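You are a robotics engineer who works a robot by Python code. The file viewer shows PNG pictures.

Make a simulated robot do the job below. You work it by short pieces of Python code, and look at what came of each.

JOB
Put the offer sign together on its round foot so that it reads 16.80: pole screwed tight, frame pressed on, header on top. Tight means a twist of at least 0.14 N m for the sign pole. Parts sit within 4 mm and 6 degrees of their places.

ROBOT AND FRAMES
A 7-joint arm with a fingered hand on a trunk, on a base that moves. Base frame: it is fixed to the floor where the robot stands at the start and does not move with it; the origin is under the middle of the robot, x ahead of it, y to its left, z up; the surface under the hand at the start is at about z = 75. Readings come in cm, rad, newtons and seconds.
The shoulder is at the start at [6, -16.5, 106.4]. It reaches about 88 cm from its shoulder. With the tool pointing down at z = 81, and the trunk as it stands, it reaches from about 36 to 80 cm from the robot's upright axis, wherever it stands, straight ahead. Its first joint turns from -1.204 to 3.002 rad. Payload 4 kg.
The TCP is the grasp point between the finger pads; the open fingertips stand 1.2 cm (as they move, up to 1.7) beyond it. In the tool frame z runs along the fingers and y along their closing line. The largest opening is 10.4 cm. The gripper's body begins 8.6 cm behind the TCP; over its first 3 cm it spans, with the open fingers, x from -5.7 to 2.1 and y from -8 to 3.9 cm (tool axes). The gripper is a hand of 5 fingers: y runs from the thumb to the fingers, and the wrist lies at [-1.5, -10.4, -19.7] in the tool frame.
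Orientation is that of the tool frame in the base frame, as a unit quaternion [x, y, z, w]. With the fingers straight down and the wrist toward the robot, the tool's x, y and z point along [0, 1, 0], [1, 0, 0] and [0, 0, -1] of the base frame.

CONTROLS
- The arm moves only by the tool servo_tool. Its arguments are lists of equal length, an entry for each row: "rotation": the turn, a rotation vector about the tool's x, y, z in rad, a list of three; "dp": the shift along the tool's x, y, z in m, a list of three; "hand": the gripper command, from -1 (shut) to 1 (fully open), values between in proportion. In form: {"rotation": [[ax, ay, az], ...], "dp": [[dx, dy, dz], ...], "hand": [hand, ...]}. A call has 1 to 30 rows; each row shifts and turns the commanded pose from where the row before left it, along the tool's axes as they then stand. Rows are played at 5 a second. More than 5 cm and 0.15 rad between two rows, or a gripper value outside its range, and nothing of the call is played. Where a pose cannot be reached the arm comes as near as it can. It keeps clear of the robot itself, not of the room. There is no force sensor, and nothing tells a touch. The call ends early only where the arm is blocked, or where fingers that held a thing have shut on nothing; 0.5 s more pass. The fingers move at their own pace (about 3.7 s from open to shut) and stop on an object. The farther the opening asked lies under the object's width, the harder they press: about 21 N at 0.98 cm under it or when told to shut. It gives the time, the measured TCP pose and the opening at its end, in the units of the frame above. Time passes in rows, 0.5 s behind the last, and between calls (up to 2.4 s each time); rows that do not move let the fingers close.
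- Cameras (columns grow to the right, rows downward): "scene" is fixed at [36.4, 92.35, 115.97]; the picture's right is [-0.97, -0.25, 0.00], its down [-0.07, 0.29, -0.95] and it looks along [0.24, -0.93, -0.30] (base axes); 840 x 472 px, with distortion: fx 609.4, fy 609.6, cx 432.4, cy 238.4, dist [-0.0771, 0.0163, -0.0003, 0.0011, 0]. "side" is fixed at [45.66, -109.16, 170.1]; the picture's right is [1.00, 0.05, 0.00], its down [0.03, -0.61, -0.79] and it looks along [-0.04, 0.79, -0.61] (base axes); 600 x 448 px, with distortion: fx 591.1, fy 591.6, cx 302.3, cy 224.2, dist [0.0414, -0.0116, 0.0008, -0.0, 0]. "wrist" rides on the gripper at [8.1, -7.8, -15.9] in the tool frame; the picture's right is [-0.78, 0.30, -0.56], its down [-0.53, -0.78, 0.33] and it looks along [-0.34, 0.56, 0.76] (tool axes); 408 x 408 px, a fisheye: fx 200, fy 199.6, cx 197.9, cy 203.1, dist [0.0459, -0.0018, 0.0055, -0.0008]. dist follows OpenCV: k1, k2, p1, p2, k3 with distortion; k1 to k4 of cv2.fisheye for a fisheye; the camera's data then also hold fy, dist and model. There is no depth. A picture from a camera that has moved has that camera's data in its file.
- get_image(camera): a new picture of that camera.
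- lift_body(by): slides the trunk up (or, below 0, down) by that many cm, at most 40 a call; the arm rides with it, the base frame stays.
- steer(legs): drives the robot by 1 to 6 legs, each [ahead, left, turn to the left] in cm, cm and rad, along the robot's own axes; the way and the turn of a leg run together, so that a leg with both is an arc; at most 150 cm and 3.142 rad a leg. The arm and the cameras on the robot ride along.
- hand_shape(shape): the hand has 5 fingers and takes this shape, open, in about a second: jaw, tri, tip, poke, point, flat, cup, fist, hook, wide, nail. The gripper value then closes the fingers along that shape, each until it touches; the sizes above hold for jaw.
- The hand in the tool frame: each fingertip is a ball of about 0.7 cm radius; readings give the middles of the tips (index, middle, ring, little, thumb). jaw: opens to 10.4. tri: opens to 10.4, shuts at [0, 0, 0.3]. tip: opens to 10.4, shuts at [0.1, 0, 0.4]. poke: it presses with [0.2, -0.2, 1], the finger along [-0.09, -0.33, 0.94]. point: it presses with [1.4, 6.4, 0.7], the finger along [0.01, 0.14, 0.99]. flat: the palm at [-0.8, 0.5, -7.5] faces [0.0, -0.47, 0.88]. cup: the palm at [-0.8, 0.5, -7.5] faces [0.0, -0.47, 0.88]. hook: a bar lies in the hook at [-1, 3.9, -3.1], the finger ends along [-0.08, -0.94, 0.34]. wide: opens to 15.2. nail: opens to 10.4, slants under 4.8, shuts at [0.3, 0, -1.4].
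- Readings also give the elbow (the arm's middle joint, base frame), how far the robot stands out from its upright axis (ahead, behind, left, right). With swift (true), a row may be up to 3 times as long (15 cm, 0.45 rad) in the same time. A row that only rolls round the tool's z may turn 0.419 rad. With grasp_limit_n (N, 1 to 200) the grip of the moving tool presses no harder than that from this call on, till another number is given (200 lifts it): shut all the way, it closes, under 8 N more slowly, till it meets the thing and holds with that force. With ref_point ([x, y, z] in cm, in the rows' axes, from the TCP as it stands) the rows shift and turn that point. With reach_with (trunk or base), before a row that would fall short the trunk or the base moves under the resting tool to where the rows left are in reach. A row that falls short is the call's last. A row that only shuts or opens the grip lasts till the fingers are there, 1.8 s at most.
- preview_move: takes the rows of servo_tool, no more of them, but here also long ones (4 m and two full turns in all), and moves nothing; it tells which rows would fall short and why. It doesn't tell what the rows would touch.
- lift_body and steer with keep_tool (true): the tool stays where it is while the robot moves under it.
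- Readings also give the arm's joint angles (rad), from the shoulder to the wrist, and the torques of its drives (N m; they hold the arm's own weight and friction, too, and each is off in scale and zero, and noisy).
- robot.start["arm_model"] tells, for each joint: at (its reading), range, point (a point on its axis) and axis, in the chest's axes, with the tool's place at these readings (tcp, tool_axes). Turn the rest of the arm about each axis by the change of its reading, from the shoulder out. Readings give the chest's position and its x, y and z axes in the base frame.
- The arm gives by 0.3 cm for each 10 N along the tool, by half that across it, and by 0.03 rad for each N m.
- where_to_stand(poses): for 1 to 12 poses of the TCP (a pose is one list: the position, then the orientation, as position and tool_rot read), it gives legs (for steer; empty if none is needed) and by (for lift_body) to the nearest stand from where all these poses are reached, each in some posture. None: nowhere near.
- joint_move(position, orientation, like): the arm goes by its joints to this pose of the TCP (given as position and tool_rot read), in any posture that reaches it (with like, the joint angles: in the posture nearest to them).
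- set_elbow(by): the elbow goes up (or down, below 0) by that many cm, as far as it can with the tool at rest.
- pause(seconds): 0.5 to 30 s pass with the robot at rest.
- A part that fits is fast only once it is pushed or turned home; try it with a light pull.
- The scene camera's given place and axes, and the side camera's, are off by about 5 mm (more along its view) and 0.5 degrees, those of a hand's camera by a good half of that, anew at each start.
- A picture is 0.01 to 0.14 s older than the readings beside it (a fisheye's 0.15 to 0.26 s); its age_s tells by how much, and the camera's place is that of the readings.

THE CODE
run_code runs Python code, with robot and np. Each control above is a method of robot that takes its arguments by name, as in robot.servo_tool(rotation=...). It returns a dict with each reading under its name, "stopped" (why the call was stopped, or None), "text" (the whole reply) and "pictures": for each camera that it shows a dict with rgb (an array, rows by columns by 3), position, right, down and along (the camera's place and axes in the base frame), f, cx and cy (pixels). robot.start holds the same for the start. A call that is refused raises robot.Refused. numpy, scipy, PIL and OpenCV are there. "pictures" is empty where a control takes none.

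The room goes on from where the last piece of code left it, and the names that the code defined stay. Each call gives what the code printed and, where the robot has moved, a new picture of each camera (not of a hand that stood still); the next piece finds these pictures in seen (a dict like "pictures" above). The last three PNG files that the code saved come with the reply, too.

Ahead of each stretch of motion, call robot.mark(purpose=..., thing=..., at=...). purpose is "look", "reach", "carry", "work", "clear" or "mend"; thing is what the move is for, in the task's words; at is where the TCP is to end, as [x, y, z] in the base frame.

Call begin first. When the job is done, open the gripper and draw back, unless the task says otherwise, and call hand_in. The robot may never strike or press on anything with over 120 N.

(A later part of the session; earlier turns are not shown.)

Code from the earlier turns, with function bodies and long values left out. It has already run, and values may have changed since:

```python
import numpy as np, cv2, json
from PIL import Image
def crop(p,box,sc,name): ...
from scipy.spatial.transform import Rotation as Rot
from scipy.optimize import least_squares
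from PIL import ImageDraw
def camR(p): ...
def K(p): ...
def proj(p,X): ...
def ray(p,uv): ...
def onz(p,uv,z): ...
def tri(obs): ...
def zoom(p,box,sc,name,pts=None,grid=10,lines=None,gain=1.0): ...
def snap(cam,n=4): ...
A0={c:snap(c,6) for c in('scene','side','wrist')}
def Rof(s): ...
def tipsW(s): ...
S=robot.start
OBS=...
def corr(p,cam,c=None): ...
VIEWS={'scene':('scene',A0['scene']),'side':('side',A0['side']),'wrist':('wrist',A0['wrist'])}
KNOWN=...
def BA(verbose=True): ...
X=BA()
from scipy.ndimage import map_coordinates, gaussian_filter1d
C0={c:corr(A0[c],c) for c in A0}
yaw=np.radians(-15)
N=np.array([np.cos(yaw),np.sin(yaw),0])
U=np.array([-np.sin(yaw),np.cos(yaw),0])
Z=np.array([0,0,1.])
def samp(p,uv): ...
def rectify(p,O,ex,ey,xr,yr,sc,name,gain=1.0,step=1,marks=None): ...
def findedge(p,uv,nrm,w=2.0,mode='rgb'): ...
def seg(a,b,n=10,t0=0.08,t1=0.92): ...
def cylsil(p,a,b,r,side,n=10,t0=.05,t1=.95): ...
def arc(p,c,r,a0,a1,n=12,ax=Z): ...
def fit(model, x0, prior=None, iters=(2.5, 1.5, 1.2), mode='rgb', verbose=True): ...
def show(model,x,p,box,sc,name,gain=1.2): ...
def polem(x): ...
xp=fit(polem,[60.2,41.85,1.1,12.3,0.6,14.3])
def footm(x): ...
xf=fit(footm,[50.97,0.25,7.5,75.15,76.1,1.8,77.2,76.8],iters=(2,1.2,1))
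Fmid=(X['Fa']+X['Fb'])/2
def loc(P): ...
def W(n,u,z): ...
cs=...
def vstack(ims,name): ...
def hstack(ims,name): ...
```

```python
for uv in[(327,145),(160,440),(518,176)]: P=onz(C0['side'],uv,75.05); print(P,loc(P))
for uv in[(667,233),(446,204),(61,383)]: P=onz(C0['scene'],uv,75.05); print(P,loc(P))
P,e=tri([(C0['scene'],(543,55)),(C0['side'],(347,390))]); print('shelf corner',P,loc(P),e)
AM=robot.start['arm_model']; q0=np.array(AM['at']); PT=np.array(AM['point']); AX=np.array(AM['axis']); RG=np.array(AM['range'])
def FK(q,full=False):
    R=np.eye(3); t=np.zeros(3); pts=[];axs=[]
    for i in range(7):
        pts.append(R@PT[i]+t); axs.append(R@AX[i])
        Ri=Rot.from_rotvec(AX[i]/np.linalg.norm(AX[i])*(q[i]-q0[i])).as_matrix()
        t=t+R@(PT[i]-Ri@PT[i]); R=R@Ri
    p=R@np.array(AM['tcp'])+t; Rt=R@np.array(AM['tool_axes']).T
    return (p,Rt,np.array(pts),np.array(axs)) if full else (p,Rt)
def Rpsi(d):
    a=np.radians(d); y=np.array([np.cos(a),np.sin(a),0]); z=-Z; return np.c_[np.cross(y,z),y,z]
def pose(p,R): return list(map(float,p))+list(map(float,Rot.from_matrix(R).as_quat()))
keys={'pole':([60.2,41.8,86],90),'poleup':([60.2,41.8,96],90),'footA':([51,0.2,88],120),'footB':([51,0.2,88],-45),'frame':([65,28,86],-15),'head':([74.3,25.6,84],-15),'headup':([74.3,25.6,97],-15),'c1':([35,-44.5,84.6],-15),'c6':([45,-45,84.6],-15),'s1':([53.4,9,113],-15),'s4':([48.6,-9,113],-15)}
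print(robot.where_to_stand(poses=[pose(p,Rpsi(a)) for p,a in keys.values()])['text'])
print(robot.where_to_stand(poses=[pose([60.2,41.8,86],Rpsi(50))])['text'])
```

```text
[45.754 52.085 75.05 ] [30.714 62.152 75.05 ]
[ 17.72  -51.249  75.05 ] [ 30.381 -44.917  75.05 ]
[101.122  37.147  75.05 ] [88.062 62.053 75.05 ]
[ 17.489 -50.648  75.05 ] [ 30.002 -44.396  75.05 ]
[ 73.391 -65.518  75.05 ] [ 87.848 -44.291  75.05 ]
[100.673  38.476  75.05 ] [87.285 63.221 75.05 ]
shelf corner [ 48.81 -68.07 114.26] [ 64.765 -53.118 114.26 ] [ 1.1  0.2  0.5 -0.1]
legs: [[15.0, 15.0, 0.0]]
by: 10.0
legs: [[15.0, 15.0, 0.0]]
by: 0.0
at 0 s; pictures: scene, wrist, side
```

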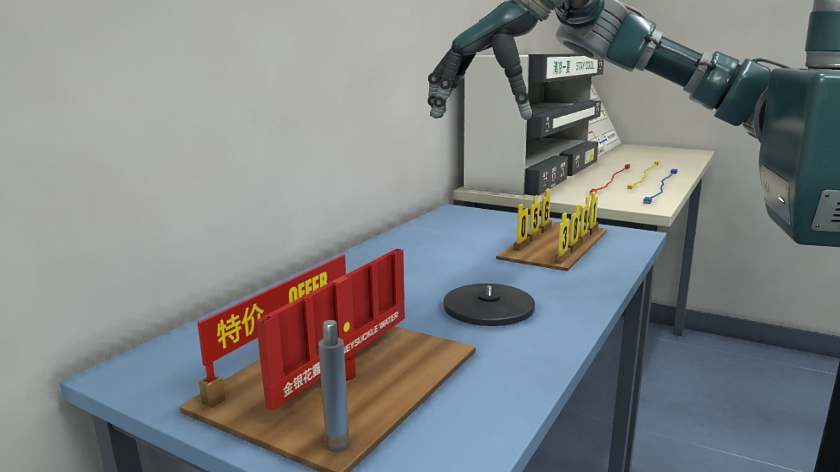

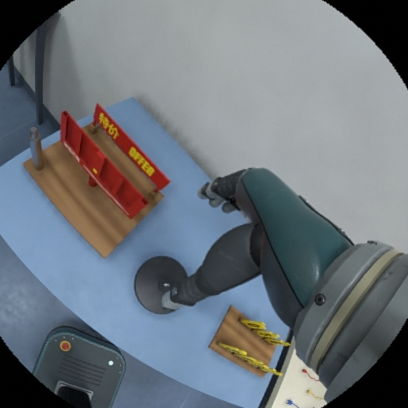

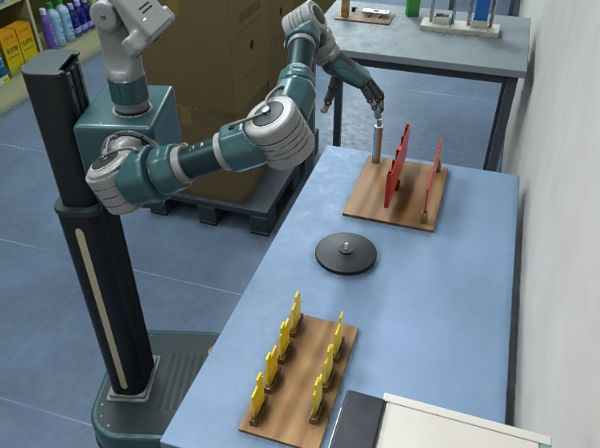

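```python
for uv in[(265,237),(160,217),(340,190)]: P=onz(C0['side'],uv,0); print('floor',P,loc(P))
for z in(20,25,30):
    print(z,[onz(C0['wrist'],uv,z).round(0) for uv in[(50,330),(65,326),(120,352),(126,365),(95,338)]], onz(C0['side'],(215,338),z))
def IK(p,R,qi,base,wq=0.02):
    Rb=Rot.from_euler('z',base[2]).as_matrix(); pc=Rb.T@(np.array(p)-np.array([base[0],base[1],base[3]])); Rc=Rb.T@R
    q=np.array(qi,float); mid=RG.mean(1); hw=(RG[:,1]-RG[:,0])/2
    for it in range(60):
        pp,RR,pts,axs=FK(q,True); e=np.r_[(pc-pp)/30,Rot.from_matrix(Rc@RR.T).as_rotvec()]
        J=np.r_[np.cross(axs,pp-pts).T/30,axs.T]; Ji=J.T@np.linalg.inv(J@J.T+1e-3*np.eye(6))
        g=-((q-mid)/hw)**7*0.3
        dq=Ji@e+(np.eye(7)-Ji@J)@g*(it<20); dq*=min(1,0.3/np.abs(dq).max()); q=np.clip(q+dq,RG[:,0],RG[:,1])
        if np.abs(e).max()<3e-4 and it>3: break
    return q,np.linalg.norm(e),Rb@pts[3]+np.array([base[0],base[1],base[3]])
def path(base,L):
    q=q0.copy(); p=np.array([50.65+base[0],12.37+base[1],base[3]+1.5]); a=0
    for nm,(p2,a2) in L:
        n=int(max(np.linalg.norm(np.array(p2)-p)/10,abs(a2-a)/20,1)); worst=0
        for t in np.linspace(0,1,n+1)[1:]:
            q,e,el=IK(p*(1-t)+np.array(p2)*t,Rpsi(a*(1-t)+a2*t),q,base); worst=max(worst,e)
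        p=np.array(p2,float);a=a2; print('%8s'%nm,q.round(2),round(worst,3),el.round(0))
for base in[(10,17,0,106.4),(10,17,0,116.4)]:
    print(base); path(base,[('pole',keys['pole']),('poleup',keys['poleup'])]+[('f%d'%a,([51,0.2,88],a)) for a in(180,150,120,60,0,-45,-90)]+[(k,keys[k]) for k in('frame','s1','c1','s4','c6','s4','head','headup')])
```

```text
floor [18.99  96.711  0.   ] [-6.688 98.33   0.   ]
floor [-31.912 109.137   0.   ] [-59.071  97.159   0.   ]
floor [ 53.031 135.57    0.   ] [ 16.136 144.676   0.   ]
20 [array([15., 19., 20.]), array([20., 14., 20.]), array([ 18., -15.,  20.]), array([ 13., -21.,  20.]), array([21., -1., 20.])] [10.781 19.574 20.   ]
25 [array([17., 19., 25.]), array([21., 14., 25.]), array([ 19., -13.,  25.]), array([ 14., -19.,  25.]), array([22., -0., 25.])] [11.941 15.286 25.   ]
30 [array([18., 20., 30.]), array([22., 15., 30.]), array([ 21., -12.,  30.]), array([ 15., -17.,  30.]), array([23.,  1., 30.])] [13.101 10.998 30.   ]
(10, 17, 0, 106.4)
    pole [ 1.4  -0.   -1.34  1.26 -1.57  1.13 -3.  ] 0.529 [ 49.   3. 101.]
  poleup [ 1.5  -0.05 -1.16  1.21 -1.57  1.32 -3.  ] 0.49 [ 50.   4. 105.]
    f180 [ 1.33 -0.04 -0.78  0.14 -1.21  2.01 -3.  ] 2.683 [49.  1. 98.]
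    f150 [ 1.12  0.26 -0.51  0.98 -1.21  2.01 -3.  ] 1.925 [46. -7. 94.]
    f120 [ 0.83  0.49 -0.28  1.65 -1.37  2.01 -3.  ] 1.266 [ 39. -15.  88.]
     f60 [ 0.63  1.15 -0.42  2.21 -1.57  1.33 -3.  ] 0.965 [ 26. -30.  96.]
      f0 [ 1.    1.16 -0.89  2.49 -2.19  1.59 -1.98] 0.0 [ 29. -30.  99.]
    f-45 [ 1.93  0.89 -1.91  2.41 -1.95  1.79 -0.89] 0.001 [ 37. -25. 113.]
    f-90 [ 2.1   0.62 -2.14  2.14 -1.45  1.79 -0.21] 0.0 [ 41. -18. 120.]
   frame [ 1.89  0.08 -1.96  1.63 -1.91  1.35 -1.26] 0.0 [ 48.  -0. 117.]
      s1 [ 2.45  0.7  -1.7   2.   -1.43  1.67 -1.65] 0.0 [ 33. -20. 127.]
      c1 [ 1.82  2.23 -1.7   1.77 -1.57  1.04 -3.  ] 0.374 [ -3. -27. 101.]
      s4 [ 2.24  1.25 -1.35  2.13 -1.52  1.91 -2.06] 0.009 [ 26. -31. 115.]
      c6 [ 1.66  1.95 -1.68  1.63 -1.56  0.9  -3.  ] 0.222 [  5. -32. 105.]
      s4 [ 2.23  1.25 -1.33  2.13 -1.52  1.91 -2.06] 0.0 [ 26. -31. 114.]
    head [ 1.71  0.1  -1.86  1.3  -2.03  1.3  -1.55] 0.0 [ 49.  -1. 111.]
  headup [ 1.9   0.11 -1.76  1.26 -1.85  1.43 -1.71] 0.0 [ 48.  -1. 117.]
(10, 17, 0, 116.4)
    pole [ 1.3  -0.01 -1.5   1.19 -1.57  0.95 -3.  ] 0.618 [ 49.   3. 108.]
  poleup [ 1.4  -0.   -1.34  1.26 -1.57  1.13 -3.  ] 0.529 [ 49.   3. 111.]
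    f180 [ 1.08  0.35 -1.16  1.2  -1.45  2.01 -3.  ] 2.394 [ 45.  -9. 102.]
    f150 [ 0.86  0.48 -0.69  1.43 -1.46  2.01 -3.  ] 1.881 [ 40. -14.  97.]
    f120 [ 0.65  0.64 -0.46  1.73 -1.56  1.92 -3.  ] 1.442 [ 34. -19.  96.]
     f60 [ 0.86  1.31 -1.08  2.17 -1.65  0.88 -3.  ] 1.178 [ 24. -32. 110.]
      f0 [ 0.91  1.2  -1.22  2.44 -2.53  1.35 -1.87] 0.0 [ 27. -30. 108.]
    f-45 [ 1.57  0.88 -1.91  2.36 -2.29  1.77 -0.83] 0.0 [ 39. -24. 115.]
    f-90 [ 1.78  0.62 -2.1   2.1  -1.71  1.78 -0.12] 0.0 [ 44. -18. 121.]
   frame [ 1.68  0.05 -2.02  1.58 -2.12  1.31 -1.17] 0.0 [ 50.   1. 119.]
      s1 [ 2.28  0.75 -1.76  2.21 -1.62  1.58 -1.46] 0.0 [ 36. -21. 133.]
      c1 [ 1.81  2.21 -1.99  1.7  -1.57  0.75 -3.  ] 0.436 [ -2. -28. 111.]
      s4 [ 1.54  1.36 -0.86  2.36 -1.71  1.83 -2.  ] 0.0 [ 24. -32. 117.]
      c6 [ 1.71  1.91 -2.02  1.56 -1.55  0.62 -3.  ] 0.25 [  6. -32. 114.]
      s4 [ 1.55  1.36 -0.87  2.36 -1.71  1.83 -2.  ] 0.0 [ 24. -32. 117.]
    head [ 1.47  0.09 -1.83  1.23 -2.25  1.25 -1.52] 0.0 [ 50.  -0. 113.]
  headup [ 1.7   0.12 -1.75  1.31 -2.05  1.38 -1.61] 0.0 [ 49.  -2. 120.]
at 0 s; pictures: none, as the robot has not moved
```

```python
import time
AXn=AX/np.linalg.norm(AX,axis=1)[:,None]
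KK=[np.array([[0,-a[2],a[1]],[a[2],0,-a[0]],[-a[1],a[0],0]]) for a in AXn]; KK2=[k@k for k in KK]; I3=np.eye(3); TCP0=np.array(AM['tcp']); TA0=np.array(AM['tool_axes']).T
u_,_,v_=np.linalg.svd(TA0); TA0=u_@v_
def FK(q,full=False):
    R=I3; t=np.zeros(3); pts=np.zeros((7,3));axs=np.zeros((7,3)); d=q-q0; s=np.sin(d); c=1-np.cos(d)
    for i in range(7):
        pts[i]=R@PT[i]+t; axs[i]=R@AXn[i]
        R=R@(I3+s[i]*KK[i]+c[i]*KK2[i]); t=pts[i]-R@PT[i]
    p=R@TCP0+t; Rt=R@TA0
    return (p,Rt,pts,axs) if full else (p,Rt)
def IK(p,R,qi,base,n=40):
    Rb=Rot.from_euler('z',base[2]).as_matrix(); pc=Rb.T@(np.array(p)-np.array([base[0],base[1],base[3]])); Rc=Rb.T@R
    q=np.array(qi,float)
    for it in range(n):
        pp,RR,pts,axs=FK(q,True); e=np.r_[(pc-pp)/30,cv2.Rodrigues(Rc@RR.T)[0][:,0]]
        J=np.r_[np.cross(axs,pp-pts).T/30,axs.T]; Ji=J.T@np.linalg.inv(J@J.T+1e-4*np.eye(6))
        g=(np.exp(np.minimum(2,(RG[:,0]-q)/.2))-np.exp(np.minimum(2,(q-RG[:,1])/.2))); g=g/(np.abs(g).sum()+.05)*0.25
        dq=Ji@e+(np.eye(7)-Ji@J)@g*(it<n-4); dq*=min(1,0.3/np.abs(dq).max()); q=q+dq
    return q,np.linalg.norm(e),Rb@pts[3]+np.array([base[0],base[1],base[3]])
def path(base,L):
    q=q0.copy(); p=Rot.from_euler('z',base[2]).apply([50.65,12.37,0])+np.array([base[0],base[1],base[3]+1.5]); a=np.degrees(base[2])
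    for nm,(p2,a2) in L:
        n=int(max(np.linalg.norm(np.array(p2)-p)/15,abs(a2-a)/25,1))
        for t in np.linspace(0,1,n+1)[1:]:
            q,e,el=IK(p*(1-t)+np.array(p2)*t,Rpsi(a*(1-t)+a2*t),q,base,30 if t==1 else 10)
        p=np.array(p2,float);a=a2; print('%8s'%nm,q.round(2),'err',round(e,3),'marg',np.minimum(q-RG[:,0],RG[:,1]-q).min().round(2),el.round(0))
for base in[(8,15,0,106.4),(8,18,-.26,116.4),(3,8,0,116.4)]:
    print(base); path(base,[('pole%d'%a,([60.2,41.8,86],a)) for a in(50,30,-15)]+[('f%d'%a,([51,0.2,88],a)) for a in(45,30,0,-45,-90,-135,-180,-225,-90)]+[(k,keys[k]) for k in('frame','s1','c1','s4','c6','s4','head','headup')]+[('hplace',([51,0,118],-15))])
```

```text
(8, 15, 0, 106.4)
  pole50 [ 1.65 -0.03 -1.69  1.39 -1.87  0.93 -2.46] err 0.0 marg 0.37 [ 48.   2. 109.]
  pole30 [ 1.64 -0.09 -1.67  1.41 -2.06  1.14 -2.02] err 0.0 marg 0.31 [ 47.   4. 109.]
 pole-15 [ 1.68 -0.33 -1.72  1.17 -2.04  1.57 -1.35] err 0.0 marg 0.07 [ 45.  12. 110.]
     f45 [ 1.86  1.28 -1.85  2.26 -1.65  0.89 -2.91] err 0.0 marg 0.1 [ 25. -33. 109.]
     f30 [ 1.79  1.27 -1.77  2.34 -1.89  1.   -2.48] err 0.0 marg 0.17 [ 25. -33. 109.]
      f0 [ 1.77  1.13 -1.74  2.43 -2.14  1.35 -1.77] err 0.0 marg 0.09 [ 30. -31. 109.]
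    f-45 [ 2.08  0.75 -2.08  2.32 -1.88  1.64 -0.83] err 0.0 marg 0.19 [ 37. -23. 118.]
    f-90 [ 2.16  0.49 -2.22  2.05 -1.38  1.69 -0.25] err 0.0 marg 0.31 [ 40. -16. 123.]
   f-135 [ 2.09  0.48 -2.23  1.78 -1.    1.76  0.24] err 0.0 marg 0.25 [ 41. -16. 121.]
   f-180 [ 1.97  0.65 -2.1   1.64 -0.78  1.71  0.83] err 0.0 marg 0.29 [ 40. -21. 116.]
   f-225 [ 1.79  0.92 -1.83  1.72 -0.8   1.49  1.51] err 0.0 marg 0.52 [ 35. -27. 111.]
    f-90 [ 2.16  0.49 -2.22  2.05 -1.38  1.69 -0.25] err 0.0 marg 0.31 [ 40. -16. 123.]
   frame [ 1.78  0.05 -1.85  1.5  -1.98  1.42 -1.35] err 0.0 marg 0.45 [ 47.  -1. 113.]
      s1 [ 2.48  0.62 -1.78  1.93 -1.42  1.6  -1.66] err 0.0 marg 0.41 [ 32. -20. 129.]
      c1 [ 1.85  2.22 -1.72  1.84 -1.63  1.04 -3.27] err 0.0 marg -0.27 [ -4. -30. 101.]
      s4 [ 2.45  1.18 -1.64  2.1  -1.5   1.79 -2.02] err 0.0 marg 0.22 [ 23. -32. 118.]
      c6 [ 1.78  1.93 -1.76  1.67 -1.65  0.94 -3.12] err 0.0 marg -0.12 [  4. -34. 104.]
      s4 [ 2.47  1.17 -1.66  2.1  -1.5   1.78 -2.02] err 0.0 marg 0.23 [ 23. -32. 118.]
    head [ 1.64  0.03 -1.79  1.15 -2.07  1.31 -1.64] err 0.0 marg 0.43 [ 48.  -0. 109.]
  headup [ 1.88  0.01 -1.76  1.09 -1.84  1.4  -1.77] err 0.0 marg 0.42 [ 46.   0. 116.]
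  hplace [ 2.58  0.84 -1.76  1.91 -1.38  1.72 -1.89] err 0.0 marg 0.29 [ 27. -26. 127.]
(8, 18, -0.26, 116.4)
  pole50 [ 1.41 -0.28 -1.73  1.21 -1.98  0.82 -2.62] err 0.0 marg 0.12 [ 43.   4. 111.]
  pole30 [ 1.35 -0.32 -1.68  1.25 -2.28  1.05 -2.17] err 0.0 marg 0.08 [ 42.   5. 109.]
 pole-15 [ 1.31 -0.55 -1.68  1.02 -2.42  1.51 -1.5 ] err 0.0 marg -0.15 [ 40.  13. 109.]
     f45 [ 1.83  0.87 -2.18  2.06 -1.73  0.49 -2.96] err 0.0 marg 0.04 [ 25. -29. 121.]
     f30 [ 1.61  0.94 -1.91  2.14 -2.11  0.74 -2.49] err 0.0 marg 0.37 [ 23. -30. 117.]
      f0 [ 1.47  0.86 -1.77  2.24 -2.43  1.18 -1.82] err 0.0 marg 0.28 [ 26. -29. 114.]
    f-45 [ 1.73  0.52 -2.04  2.15 -2.2   1.56 -0.88] err 0.0 marg 0.36 [ 35. -22. 120.]
    f-90 [ 1.85  0.26 -2.16  1.87 -1.63  1.62 -0.28] err 0.0 marg 0.38 [ 39. -14. 125.]
   f-135 [ 1.81  0.21 -2.16  1.57 -1.2   1.68  0.15] err 0.0 marg 0.32 [ 40. -13. 123.]
   f-180 [ 1.72  0.33 -2.07  1.41 -0.92  1.65  0.66] err 0.0 marg 0.35 [ 38. -17. 120.]
   f-225 [ 1.57  0.57 -1.84  1.48 -0.9   1.44  1.3 ] err 0.0 marg 0.57 [ 34. -23. 116.]
    f-90 [ 1.85  0.26 -2.16  1.87 -1.63  1.62 -0.28] err 0.0 marg 0.38 [ 39. -14. 125.]
   frame [ 1.48 -0.19 -1.8   1.32 -2.27  1.36 -1.47] err 0.0 marg 0.21 [ 43.   0. 113.]
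      s1 [ 2.24  0.47 -1.75  2.02 -1.63  1.41 -1.59] err 0.0 marg 0.5 [ 30. -19. 135.]
      c1 [ 1.72  1.74 -2.06  1.64 -1.52  0.59 -3.29] err 0.0 marg -0.29 [ -3. -31. 115.]
      s4 [ 2.13  1.06 -1.64  2.18 -1.69  1.48 -2.01] err 0.0 marg 0.33 [ 17. -31. 126.]
      c6 [ 1.47  1.45 -1.83  1.43 -1.5   0.57 -3.19] err 0.0 marg -0.19 [  6. -33. 115.]
      s4 [ 2.12  1.06 -1.64  2.18 -1.69  1.48 -2.01] err 0.0 marg 0.33 [ 17. -31. 126.]
    head [ 1.39 -0.29 -1.75  0.85 -2.26  1.16 -1.78] err 0.0 marg 0.11 [ 43.   4. 110.]
  headup [ 1.63 -0.25 -1.66  0.95 -2.08  1.31 -1.84] err 0.0 marg 0.15 [ 43.   2. 118.]
  hplace [ 2.3   0.74 -1.71  2.05 -1.55  1.47 -1.84] err 0.0 marg 0.47 [ 23. -25. 134.]
(3, 8, 0, 116.4)
  pole50 [ 1.41 -0.35 -1.71  0.77 -1.84  0.79 -2.77] err 0.0 marg 0.05 [ 40.   5. 111.]
  pole30 [ 1.38 -0.39 -1.68  0.8  -2.15  0.96 -2.27] err 0.0 marg 0.01 [ 39.   6. 111.]
 pole-15 [ 1.33 -0.81 -1.72  0.15 -2.27  1.24 -1.74] err 0.041 marg -0.41 [ 33.  15. 111.]
     f45 [ 1.66  0.95 -1.96  2.08 -2.02  0.68 -2.6 ] err 0.0 marg 0.41 [ 30. -35. 118.]
     f30 [ 1.48  0.95 -1.76  2.14 -2.26  0.92 -2.24] err 0.0 marg 0.37 [ 30. -35. 114.]
      f0 [ 1.5   0.82 -1.8   2.19 -2.43  1.31 -1.58] err 0.0 marg 0.32 [ 33. -32. 114.]
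    f-45 [ 1.78  0.46 -2.09  2.04 -2.04  1.58 -0.72] err 0.0 marg 0.43 [ 39. -22. 122.]
    f-90 [ 1.83  0.26 -2.17  1.73 -1.51  1.65 -0.2 ] err 0.0 marg 0.36 [ 41. -16. 124.]
   f-135 [ 1.78  0.25 -2.16  1.44 -1.1   1.71  0.24] err 0.0 marg 0.3 [ 42. -15. 122.]
   f-180 [ 1.68  0.4  -2.03  1.33 -0.88  1.64  0.79] err 0.0 marg 0.37 [ 41. -20. 119.]
   f-225 [ 1.53  0.66 -1.77  1.48 -0.92  1.37  1.46] err 0.0 marg 0.64 [ 37. -28. 115.]
    f-90 [ 1.83  0.26 -2.17  1.73 -1.51  1.65 -0.2 ] err 0.0 marg 0.36 [ 41. -16. 124.]
   frame [ 1.46 -0.22 -1.78  0.97 -2.21  1.33 -1.53] err 0.0 marg 0.18 [ 41.   1. 112.]
      s1 [ 2.26  0.41 -1.85  1.88 -1.61  1.46 -1.47] err 0.0 marg 0.54 [ 34. -20. 136.]
      c1 [ 0.96  1.99 -1.6   1.96 -1.98  0.33 -2.56] err 0.0 marg 0.45 [ -1. -40. 123.]
      s4 [ 2.12  1.03 -1.63  2.2  -1.73  1.64 -1.75] err 0.0 marg 0.32 [ 25. -36. 127.]
      c6 [ 1.15  1.73 -1.59  1.75 -1.91  0.53 -2.63] err 0.0 marg 0.38 [  5. -42. 118.]
      s4 [ 2.17  1.02 -1.68  2.2  -1.72  1.61 -1.75] err 0.0 marg 0.32 [ 25. -36. 127.]
    head [ 1.36 -0.49 -1.82  0.15 -2.04  1.02 -2.01] err 0.045 marg -0.09 [ 39.   6. 111.]
  headup [ 1.6  -0.37 -1.68  0.41 -2.02  1.24 -2.  ] err 0.0 marg 0.03 [ 40.   6. 117.]
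  hplace [ 2.37  0.68 -1.82  1.98 -1.55  1.54 -1.65] err 0.0 marg 0.47 [ 28. -28. 136.]
at 0 s; pictures: none, as the robot has not moved
```

```python
KP=[([60.2,41.8,86],5),([60.2,41.8,97],5),([51,.2,88],20),([74.3,25.6,84],-15),([74.3,25.6,93],-15),([35,-44.5,84.6],-15),([35,-44.5,96],-15),([45,-45,84.6],-15),([45,-45,96],-15),([48.6,-9,112],-15),([51,0,118],-15)]
seeds=[q0,np.array([0.96,1.99,-1.6,1.96,-1.98,.33,-2.56])]
def score(base,show=False):
    ms=[]
    for p,a in KP:
        best=-9
        for sd in (seeds if p[1]<-20 else seeds[:1]):
            q,e,el=IK(p,Rpsi(a),sd,base,24); m=np.minimum(q-RG[:,0],RG[:,1]-q).min()-e*10
            if m>best: best=m;bq=q;bel=el
        ms.append(best)
        if show: print(p,a,bq.round(2),round(best,2),bel.round(0))
    return np.array(ms)
t=time.time(); out=[]
for x in(4,8,12):
    for y in(4,8,12,16):
        for th in(0,.25,.5):
            for h in(106.4,116.4,124):
                m=score((x,y,th,h)); out.append((m.min(),x,y,th,h,m))
print(time.time()-t)
for o in sorted(out,key=lambda o:-o[0])[:14]: print(round(o[0],2),o[1:5],o[5].round(2))
for o in sorted([o for o in out if o[3]==0],key=lambda o:-o[0])[:6]: print(round(o[0],2),o[1:5],o[5].round(2))
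```

```text
code12:20: RuntimeWarning: divide by zero encountered in scalar divide
  dq=Ji@e+(np.eye(7)-Ji@J)@g*(it<n-4); dq*=min(1,0.3/np.abs(dq).max()); q=q+dq
6.87840461730957
0.05 (4, 8, 0.25, 124) [0.2  0.26 0.18 0.4  0.49 0.38 0.24 0.59 0.24 0.05 0.23]
0.04 (4, 16, 0.5, 124) [0.51 0.67 0.15 0.55 0.64 0.14 0.44 0.71 0.46 0.04 0.1 ]
0.04 (4, 4, 0.25, 116.4) [0.09 0.12 0.19 0.33 0.38 0.25 0.04 0.5  0.3  0.16 0.32]
0.03 (4, 4, 0.25, 106.4) [0.12 0.1  0.15 0.38 0.37 0.06 0.03 0.33 0.18 0.15 0.24]
0.02 (4, 4, 0.25, 124) [0.02 0.11 0.18 0.18 0.34 0.31 0.19 0.45 0.42 0.05 0.27]
-0.01 (4, 12, 0.5, 124) [ 0.55  0.67  0.08  0.59  0.67  0.22  0.35  0.45  0.38 -0.01  0.06]
-0.01 (4, 4, 0.5, 116.4) [ 0.46  0.48  0.07  0.71  0.65  0.01  0.04  0.25  0.02 -0.01  0.09]
-0.03 (4, 12, 0, 124) [ 0.    0.06  0.31  0.07  0.21  0.65 -0.03  0.26  0.1   0.18  0.34]
-0.04 (4, 8, 0.5, 124) [ 0.54  0.6   0.07  0.62  0.69  0.14  0.2   0.37  0.3  -0.04  0.07]
-0.05 (8, 8, 0, 106.4) [-0.04 -0.05  0.13  0.21  0.21 -0.01 -0.03  0.21  0.1   0.28  0.32]
-0.05 (12, 4, 0.25, 116.4) [ 0.13  0.15 -0.05  0.46  0.49  0.07 -0.05  0.31  0.1  -0.05  0.22]
-0.05 (4, 4, 0.5, 124) [ 0.41  0.47  0.08  0.65  0.72  0.05 -0.01  0.3   0.2  -0.05  0.13]
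-0.06 (8, 16, 0.5, 124) [ 0.5   0.62  0.04  0.51  0.61  0.09  0.33  0.48  0.45 -0.06 -0.  ]
-0.06 (8, 8, 0, 116.4) [-0.06 -0.04  0.17  0.17  0.21  0.46 -0.03  0.55  0.19  0.15  0.39]
-0.03 (4, 12, 0, 124) [ 0.    0.06  0.31  0.07  0.21  0.65 -0.03  0.26  0.1   0.18  0.34]
-0.05 (8, 8, 0, 106.4) [-0.04 -0.05  0.13  0.21  0.21 -0.01 -0.03  0.21  0.1   0.28  0.32]
-0.06 (8, 8, 0, 116.4) [-0.06 -0.04  0.17  0.17  0.21  0.46 -0.03  0.55  0.19  0.15  0.39]
-0.08 (12, 8, 0, 124) [-0.07 -0.03  0.09  0.19  0.25  0.45  0.29  0.52  0.46 -0.08  0.13]
-0.08 (4, 12, 0, 106.4) [ 0.07  0.06  0.26  0.25  0.24 -0.08 -0.08  0.05  0.    0.32  0.35]
-0.08 (4, 12, 0, 116.4) [ 0.05  0.07  0.3   0.2   0.25  0.04 -0.08  0.15  0.04  0.27  0.43]
at 0 s; pictures: none, as the robot has not moved
```

```python
import warnings; warnings.filterwarnings('ignore')
KP=[([60.2,41.8,86],5),([60.2,41.8,92],5),([51,.2,88],20),([74.3,25.6,85],-15),([74.3,25.6,93],-15),([51,0,116],-15),([35,-44.5,84.6],-15),([35,-44.5,92],-15),([45,-45,84.6],-15),([45,-45,92],-15),([48.6,-9,112],-15),([48.6,-9,103],-15),([53.4,9,112],-15)]
t=time.time(); out=[]
for x in(-12,-8,-4,0,4):
    for y in(-8,0,6,12,18):
        for th in(-.25,0,.25,.5):
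            for h in(106.4,116.4,124):
                m=score((x,y,th,h)); out.append((m.min(),x,y,th,h,m))
print(time.time()-t)
for o in sorted(out,key=lambda o:-o[0])[:10]: print(round(o[0],2),o[1:5],o[5].round(2))
print()
for o in sorted(out,key=lambda o:-o[5][:6].min())[:6]: print(o[1:5],o[5].round(2))
print()
for o in sorted(out,key=lambda o:-o[5][6:].min())[:6]: print(o[1:5],o[5].round(2))
```

```text
18.655728101730347
0.2 (-4, 12, 0.5, 124) [0.61 0.67 0.33 0.6  0.74 0.24 0.37 0.44 0.73 0.54 0.23 0.2  0.35]
0.15 (0, 18, 0.5, 124) [0.52 0.6  0.3  0.6  0.66 0.21 0.41 0.55 0.81 0.62 0.19 0.15 0.23]
0.13 (-4, 6, 0.5, 116.4) [0.47 0.5  0.33 0.47 0.6  0.18 0.23 0.17 0.46 0.14 0.13 0.19 0.34]
0.12 (0, 6, 0.25, 116.4) [0.12 0.15 0.31 0.23 0.32 0.36 0.37 0.2  0.59 0.33 0.27 0.16 0.46]
0.07 (0, 12, 0.5, 124) [0.58 0.64 0.2  0.64 0.7  0.17 0.28 0.4  0.67 0.5  0.11 0.07 0.28]
0.06 (0, 6, 0.5, 116.4) [0.51 0.53 0.19 0.73 0.71 0.11 0.14 0.16 0.38 0.1  0.07 0.06 0.31]
0.04 (0, 6, 0.25, 106.4) [0.15 0.15 0.27 0.33 0.31 0.28 0.12 0.04 0.26 0.17 0.19 0.26 0.39]
0.04 (4, 18, 0.5, 124) [0.49 0.58 0.2  0.54 0.62 0.09 0.09 0.39 0.75 0.6  0.08 0.04 0.1 ]
0.04 (0, 6, 0.5, 124) [0.46 0.5  0.18 0.66 0.73 0.18 0.18 0.14 0.42 0.38 0.07 0.04 0.34]
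0.03 (4, 6, 0.25, 116.4) [0.17 0.19 0.18 0.41 0.45 0.31 0.28 0.04 0.51 0.29 0.15 0.03 0.44]

(-8, 18, 0.5, 124) [ 0.61  0.66  0.57  0.4   0.66  0.35  0.79  0.6   0.68 -0.48  0.43  0.4   0.41]
(-4, 18, 0.25, 124) [ 0.45  0.5   0.51  0.33  0.59  0.41  0.74 -0.37 -0.59 -0.35  0.37  0.34  0.49]
(-4, 18, 0.25, 116.4) [ 0.51  0.53  0.48  0.58  0.63  0.33 -0.37 -0.32 -0.35 -0.28  0.35  0.36  0.44]
(0, 12, 0.25, 116.4) [ 0.35  0.37  0.31  0.52  0.56  0.3   0.44 -0.15  0.   -0.03  0.26  0.18  0.43]
(0, 12, 0.25, 124) [0.3  0.34 0.31 0.43 0.52 0.3  0.55 0.44 0.76 0.   0.19 0.16 0.42]
(0, 18, 0.25, 124) [ 0.49  0.53  0.4   0.64  0.71  0.3   0.7  -0.42 -0.44 -0.34  0.25  0.21  0.36]

(-8, 0, 0, 116.4) [-4.52 -3.71  0.65 -4.5  -4.22  0.56  0.54  0.48  0.65  0.54  0.57  0.61  0.51]
(-12, 0, 0.25, 116.4) [-3.9  -3.05  0.66 -4.82 -3.7   0.49  0.6   0.54  0.65  0.53  0.48  0.55  0.54]
(-12, 0, 0, 116.4) [-4.79 -4.6   0.73 -5.55 -5.28  0.57  0.65  0.59  0.6   0.51  0.6   0.65  0.46]
(-12, 0, 0, 124) [-5.94 -4.87  0.61 -6.71 -5.53  0.62  0.45  0.65  0.71  0.6   0.64  0.7   0.48]
(0, 6, -0.25, 124) [-3.12 -2.66  0.43 -3.95 -3.41  0.64  0.55  0.48  0.56  0.45  0.46  0.43  0.47]
(-8, 0, 0, 106.4) [-3.66 -3.7   0.77 -4.18 -4.22  0.48  0.47  0.48  0.51  0.43  0.5   0.56  0.45]
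at 0 s; pictures: none, as the robot has not moved
```

```python
out=[]
for x in(-12,-10,-8,-6,-4):
    for y in(6,9,12,15):
        for th in(.35,.5,.65):
            for h in(116.4,120,124):
                m=score((x,y,th,h)); out.append((m.min(),x,y,th,h,m))
for o in sorted(out,key=lambda o:-o[0])[:10]: print(round(o[0],2),o[1:5],o[5].round(2))
b=sorted(out,key=lambda o:-o[0])[0][1:5]; score(b,True)
```

```text
0.21 (-10, 15, 0.65, 124) [0.63 0.68 0.53 0.21 0.58 0.32 0.34 0.56 0.86 0.71 0.43 0.41 0.36]
0.2 (-4, 12, 0.5, 124) [0.61 0.67 0.33 0.6  0.74 0.24 0.37 0.44 0.73 0.54 0.23 0.2  0.35]
0.2 (-8, 12, 0.65, 124) [0.63 0.68 0.4  0.41 0.67 0.25 0.2  0.51 0.8  0.61 0.33 0.3  0.32]
0.19 (-6, 9, 0.65, 124) [0.64 0.69 0.31 0.5  0.72 0.19 0.24 0.34 0.58 0.53 0.24 0.21 0.29]
0.18 (-4, 9, 0.5, 124) [0.52 0.57 0.3  0.4  0.66 0.24 0.35 0.32 0.66 0.5  0.21 0.18 0.37]
0.18 (-6, 12, 0.65, 124) [0.61 0.66 0.34 0.65 0.74 0.22 0.18 0.44 0.73 0.59 0.27 0.24 0.29]
0.17 (-4, 6, 0.5, 120) [0.44 0.49 0.37 0.32 0.56 0.21 0.26 0.2  0.52 0.2  0.22 0.17 0.37]
0.17 (-6, 6, 0.65, 124) [0.62 0.68 0.29 0.17 0.57 0.17 0.19 0.17 0.4  0.46 0.22 0.19 0.31]
0.16 (-4, 12, 0.65, 124) [0.59 0.64 0.28 0.68 0.71 0.19 0.16 0.36 0.63 0.58 0.21 0.17 0.25]
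0.14 (-4, 9, 0.65, 124) [0.62 0.67 0.25 0.7  0.73 0.15 0.23 0.29 0.4  0.51 0.18 0.14 0.26]
[60.2, 41.8, 86] 5 [ 1.38  0.48 -1.83  1.01 -2.23  0.99 -1.7 ] 0.63 [ 37.  13. 118.]
[60.2, 41.8, 92] 5 [ 1.48  0.54 -1.81  1.12 -2.19  1.09 -1.73] 0.68 [ 38.  11. 121.]
[51, 0.2, 88] 20 [ 1.19  1.73 -1.77  1.89 -2.33  0.51 -2.17] 0.53 [ 22. -24. 125.]
[74.3, 25.6, 85] -15 [ 1.27  0.41 -1.68  0.24 -1.99  0.83 -2.1 ] 0.21 [ 36.  15. 114.]
[74.3, 25.6, 93] -15 [ 1.43  0.59 -1.72  0.62 -2.05  1.01 -1.97] 0.58 [ 38.   9. 120.]
[51, 0, 116] -15 [ 1.74  1.7  -1.35  2.04 -2.02  1.69 -2.02] 0.32 [ 23. -23. 124.]
[35, -44.5, 84.6] -15 [ 0.34  1.79 -2.23  1.23 -1.54 -0.71 -2.12] 0.34 [ 22. -23. 129.]
[35, -44.5, 92] -15 [ 0.03  1.95 -2.01  1.35 -1.58 -0.78 -2.03] 0.56 [ 23. -21. 135.]
[45, -45, 84.6] -15 [-0.12  1.67 -1.7   0.92 -1.79 -0.61 -1.72] 0.86 [ 25. -22. 126.]
[45, -45, 92] -15 [-0.12  1.86 -1.72  1.07 -1.85 -0.65 -1.67] 0.71 [ 25. -21. 132.]
[48.6, -9, 112] -15 [ 1.62  2.   -1.36  2.08 -2.    1.45 -2.17] 0.43 [ 14. -27. 124.]
[48.6, -9, 103] -15 [ 1.55  2.03 -1.61  2.11 -2.16  1.2  -2.03] 0.41 [ 13. -28. 124.]
[53.4, 9, 112] -15 [ 1.86  1.46 -1.64  1.98 -2.09  1.64 -1.79] 0.36 [ 29. -18. 126.]
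at 0 s; pictures: none, as the robot has not moved
```

```python
print(score((0,15,.25,106.4))[:6])
LOG=[]
def upd(r,quiet=False):
    global S
    S=r; LOG.append({k:v for k,v in r.items() if k not in('pictures','text')})
    if not quiet:
        R=Rof(r); print('t',r['t'],'pos',r['position'],'loc',loc(r['position']).round(2),'psi %.2f'%np.degrees(np.arctan2(R[1,1],R[0,1])),'zaxis',R[:,2].round(4),'grip',r['grip_width'],'stopped',r['stopped'])
        print('  q',r['joint angles'],'tau',r['joint torques'],'elbow',r['elbow'])
    return r
robot.mark(purpose='reach',thing='sign pole',at=[60.2,41.8,86])
r=upd(robot.steer(legs=[[1.9,14.9,0.25]])); print(r['text'])
```

```text
[0.472 0.47  0.279 0.658 0.649 0.205]
t 1.8 pos [45.93, 39.3, 107.8] loc [ 34.19  49.85 107.8 ] psi 14.29 zaxis [-0.004  0.001 -1.   ] grip 10.36 stopped None
  q [1.969, 0.161, -1.379, 1.614, -1.812, 1.728, -1.73] tau [15.14, 1.94, 7.72, -1.46, -0.77, 0.2, -0.03] elbow [40.96, 4.69, 119.83]
t: 1.8
position: [45.93, 39.3, 107.8]
tool_rot: [0.614, 0.79, -0.001, -0.002]
grip_width: 10.36
shape: jaw
fingertips: [[0.6, 5.73, 0.32], [-1.16, 5.93, 0.46], [-2.81, 5.96, 0.0], [-4.3, 5.7, -1.86], [-0.04, -5.88, 0.14]]
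joint angles: [1.969, 0.161, -1.379, 1.614, -1.812, 1.728, -1.73]
joint torques: [15.14, 1.94, 7.72, -1.46, -0.77, 0.2, -0.03]
elbow: [40.96, 4.69, 119.83]
trunk travel left (down, up): [-55.9, 35.1]
robot x, y, heading: [-0.13, 14.59, 0.249]
stands out: [58.3, 24.0, 24.0, 26.1]
chest position: [0.42, 14.88, 106.44]
chest axes: [[0.9687, 0.2483, -0.0028], [-0.2483, 0.9687, 0.0006], [0.0028, 0.0001, 1.0]]
at 2 s; pictures: scene, wrist, side
```

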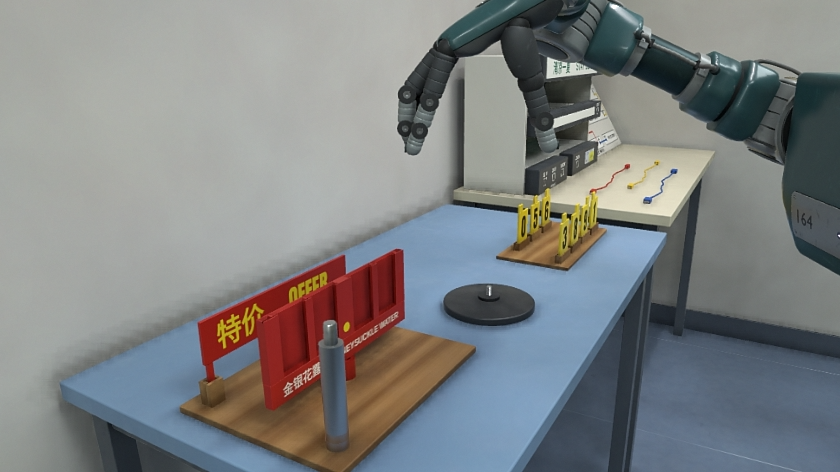

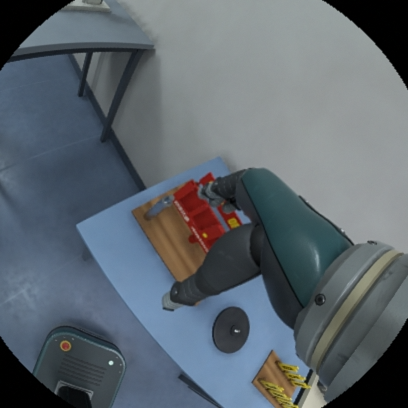

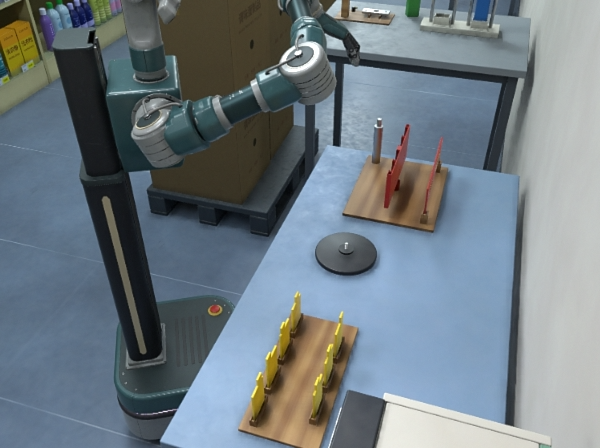

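```python
SN=[(robot.start,A0)]
def look(n=3):
    global A,C
    A={c:snap(c,n) for c in('scene','side','wrist')}; C={c:corr(A[c],c) for c in A}; SN.append((S,A)); return C
look()
T=tipsW(S)
PX=np.array(list(X.values()))
zoom(C['wrist'],(120,160,260,290),9,'a.png',pts=proj(C['wrist'],PX),gain=1.2)
zoom(C['wrist'],(200,295,320,408),9,'b.png',pts=proj(C['wrist'],PX),gain=1.2)
zoom(C['scene'],(390,90,570,170),7,'c.png',pts=proj(C['scene'],T),gain=1.3)
print(proj(C['scene'],T)); print({k:proj(C['wrist'],X[k])[0].round(1) for k in X})
for s_,a_ in SN: print(Rof(s_).T@(a_['wrist']['position']-np.array(s_['position'])), camR(a_['wrist'])@Rof(s_))
```

```text
[[415.31  147.466]
 [413.642 146.049]
 [413.768 138.369]
 [416.685 116.251]
 [547.74  143.302]]
{'B1a': array([195.5, 306.1]), 'B1b': array([240.8, 256. ]), 'B1c': array([192.8, 178.8]), 'B1d': array([132.4, 210.8]), 'Ha': array([210.3, 172. ]), 'Hb': array([258.8, 252. ]), 'Fa': array([189.6, 180.8]), 'Fb': array([248.1, 274.8]), 'Fc': array([220.8, 276.9]), 'pole': array([172.1, 197.6]), 'stud': array([238.7, 330.8]), 'B2a': array([251.6, 381.9]), 'B2b': array([272.6, 349.2]), 'B2c': array([281.2, 413. ]), 'dot': array([204.9, 235.5])}
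[  8.245  -7.865 -15.975] [[-0.775  0.295 -0.559]
 [-0.536 -0.776  0.332]
 [-0.336  0.557  0.759]]
[  8.178  -7.783 -16.043] [[-0.775  0.297 -0.557]
 [-0.536 -0.776  0.333]
 [-0.333  0.557  0.761]]
at 2 s; pictures: a.png, b.png, c.png
```

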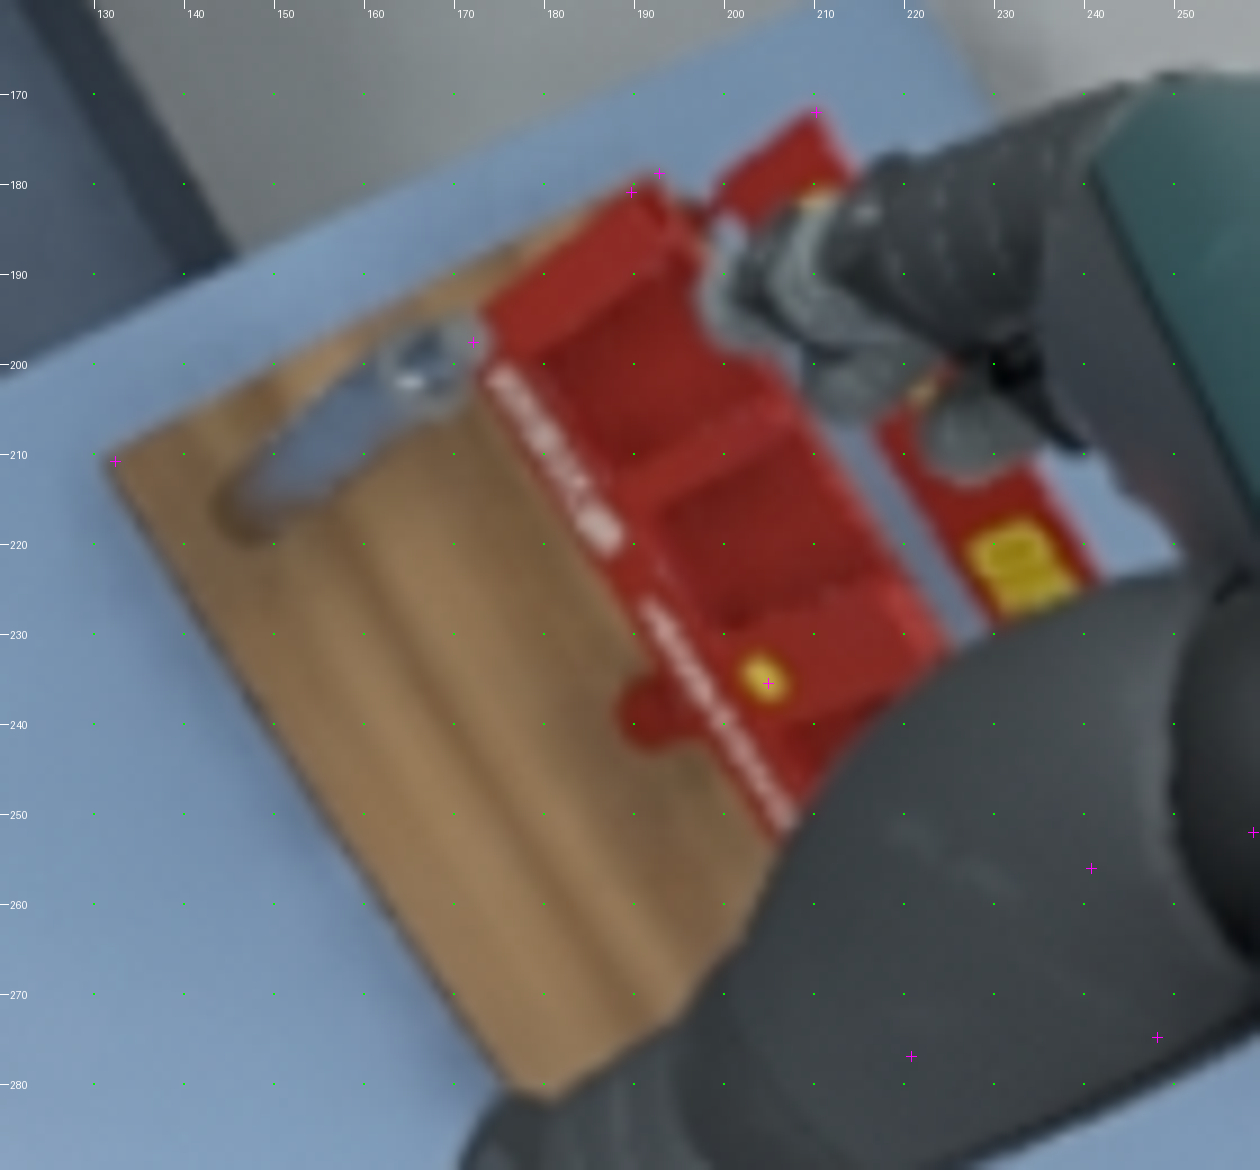

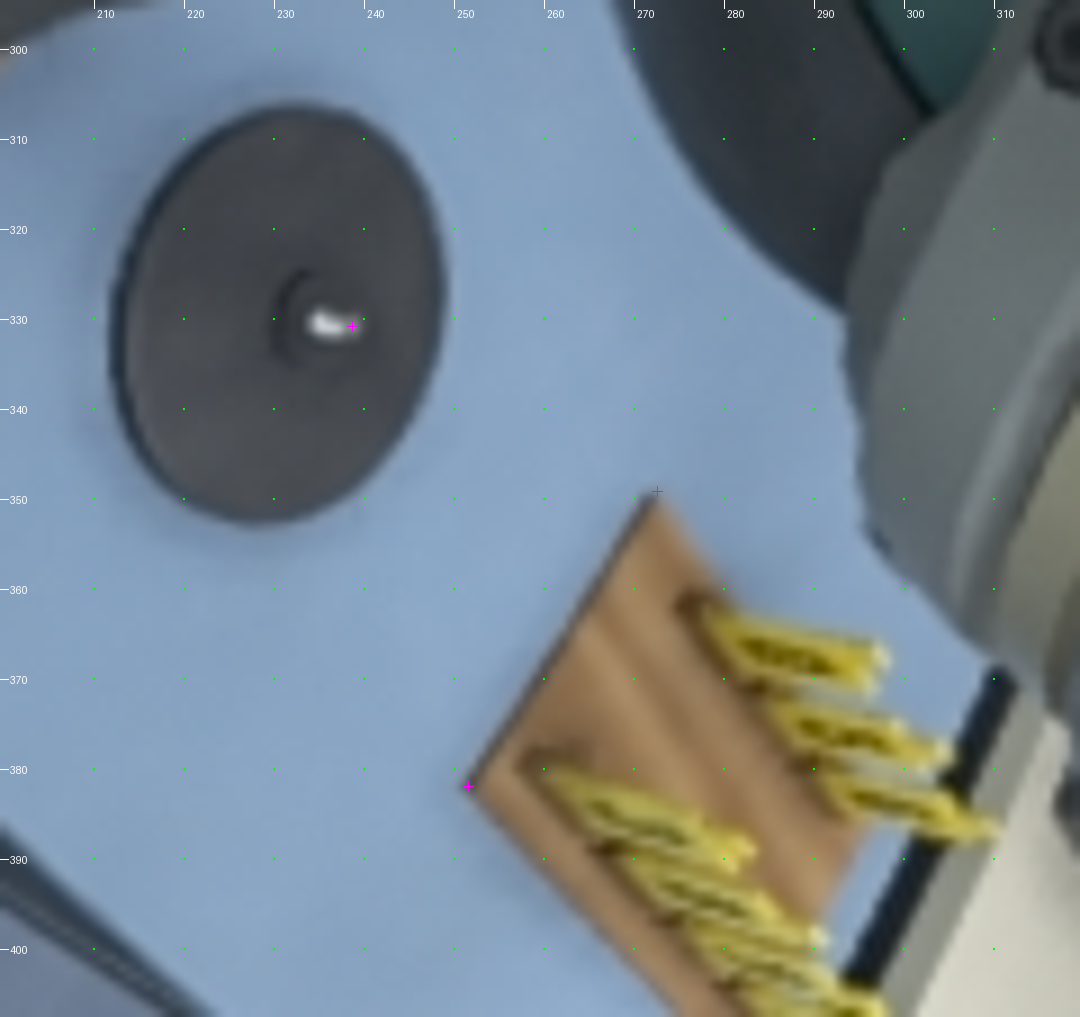

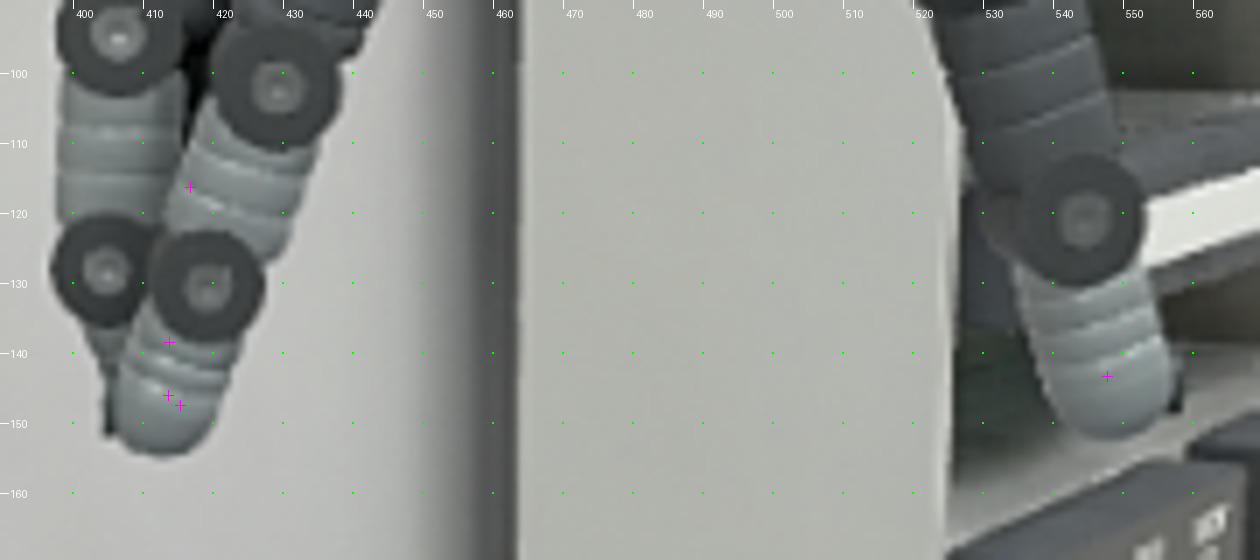

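```python
VIEWS['w1']=('wrist',A['wrist'])
for k,uv in dict(B1d=(131.2,210.7),Ha=(210,171.4),dot=(204.5,234.8),stud=(238.5,330.7),B2a=(251.5,382.2),B2b=(272.6,349)).items(): OBS[k]['w1']=uv
KNOWN+=[('scene',T[0],(413.2,147.2),1.5),('scene',T[4],(547.9,143.7),1.0)]
X=BA(False); print(X['pole'],X['stud'])
HAND=1.0
def hv(w): return float(np.clip(2*w/10.4-1,-1,1))
def plan(wps,p0=None,R0=None,h0=None,v=3.5,w=0.13,blend=3.0,ease=True,nmin=1):
    """wps: list of (pos,R,hand). Returns absolute poses sampled along a rounded path."""
    p0=np.array(S['position']) if p0 is None else np.array(p0,float); R0=Rof(S) if R0 is None else R0; h0=HAND if h0 is None else h0
    Ps=[p0];Rs=[R0];Hs=[h0]
    for p,R,h in wps: Ps.append(np.array(p,float)); Rs.append(Rs[-1] if R is None else R); Hs.append(Hs[-1] if h is None else h)
    L=[max(np.linalg.norm(Ps[i+1]-Ps[i])/v,Rot.from_matrix(Rs[i].T@Rs[i+1]).magnitude()/w,1e-3) for i in range(len(wps))]
    cum=np.r_[0,np.cumsum(L)]; tot=cum[-1]
    def at(s):
        s=np.clip(s,0,tot); i=min(np.searchsorted(cum,s,side='right')-1,len(L)-1); t=(s-cum[i])/L[i]
        return Ps[i]*(1-t)+Ps[i+1]*t,Rs[i]@Rot.from_rotvec(Rot.from_matrix(Rs[i].T@Rs[i+1]).as_rotvec()*t).as_matrix(),Hs[i]*(1-t)+Hs[i+1]*t
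    n=max(nmin,int(np.ceil(tot)))
    while True:
        k=np.arange(n); sp=np.minimum(1,np.minimum((k+1)/2.5,(n-k)/3.)) if ease else np.ones(n)
        st=sp/sp.sum()*tot
        if st.max()<=1.0001: break
        n+=1
    out=[]
    for s in np.cumsum(st):
        p,R,h=at(s); b=min(blend/v,s,tot-s)
        if b>1e-6: p=np.mean([at(s+d)[0] for d in np.linspace(-b,b,9)],0)
        out.append((p,R,h))
    return (p0,R0),out
def rows(pl):
    (p,R),out=pl; rot=[];dp=[];hd=[]
    for p2,R2,h in out:
        rot.append([float(a) for a in Rot.from_matrix(R.T@R2).as_rotvec()]); dp.append([float(a) for a in R.T@(p2-p)/100]); hd.append(float(np.clip(h,-1,1))); p,R=p2,R2
    return dict(rotation=rot,dp=dp,hand=hd)
def run(pl,quiet=False,**kw):
    global HAND,CMD
    rw=rows(pl); n=len(rw['hand'])
    for i in range(0,n,30):
        r=robot.servo_tool(**{k:v[i:i+30] for k,v in rw.items()},**kw); HAND=rw['hand'][min(n,i+30)-1]
        upd(r,quiet or (i+30<n and not r['stopped']))
        if r['stopped']: print(r['text']); break
    CMD=pl[1][-1][:2]
    if not quiet: print('  rows',n,'err',(np.array(r['position'])-CMD[0]).round(2),Rot.from_matrix(Rof(r)@CMD[1].T).as_rotvec().round(4))
    return r
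def prev(pl):
    rw=rows(pl); print(robot.preview_move(**{k:v[:30] for k,v in rw.items()})['text'])
Rg=Rpsi(5); POLE=np.array([X['pole'][0],X['pole'][1],0]); pg=POLE-Rg@np.array([-0.25,0.09,0])
prev(plan([(pg+Z*93.5,Rg,hv(5)),(pg+Z*86,None,None)]))
run(plan([(pg+Z*97,Rg,hv(5)),(pg+Z*93,None,None)],v=2.5)); look(); print(S['fingertips'])
```

```text
{'scene': array([-0.304,  0.207,  0.192,  0.002,  0.003, -0.004]), 'side': array([ 0.017,  0.04 , -0.577,  0.006,  0.002,  0.002]), 'wrist': array([ 0.289,  0.042,  0.141, -0.001, -0.001,  0.002])} 17.850719600815438
[60.21  41.986 90.022] [50.947  0.243 78.674]
every row is in reach
fingertips at the last pose, as now bent (base frame): [[65.8, 43.4, 85.8], [66.0, 41.8, 85.7], [66.2, 40.1, 86.1], [66.1, 38.5, 88.0], [54.2, 41.8, 85.9]]
t 5.0 pos [60.07, 42.48, 92.95] loc [47.03 56.58 92.95] psi 4.94 zaxis [-0.002  0.001 -1.   ] grip 4.98 stopped None
  q [1.728, 0.056, -1.606, 1.215, -2.044, 1.445, -1.787] tau [19.36, 0.72, 7.67, -0.06, -0.74, 0.18, -0.01] elbow [42.33, 8.89, 111.67]
  rows 11 err [-0.03  0.25 -0.05] [ 0.001  0.002 -0.001]
[[0.6, 3.23, 0.4], [-1.15, 3.21, 0.44], [-2.63, 3.36, 0.02], [-4.27, 3.59, -1.19], [-0.01, -3.36, 0.25]]
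at 5 s; pictures: scene, wrist, side
```

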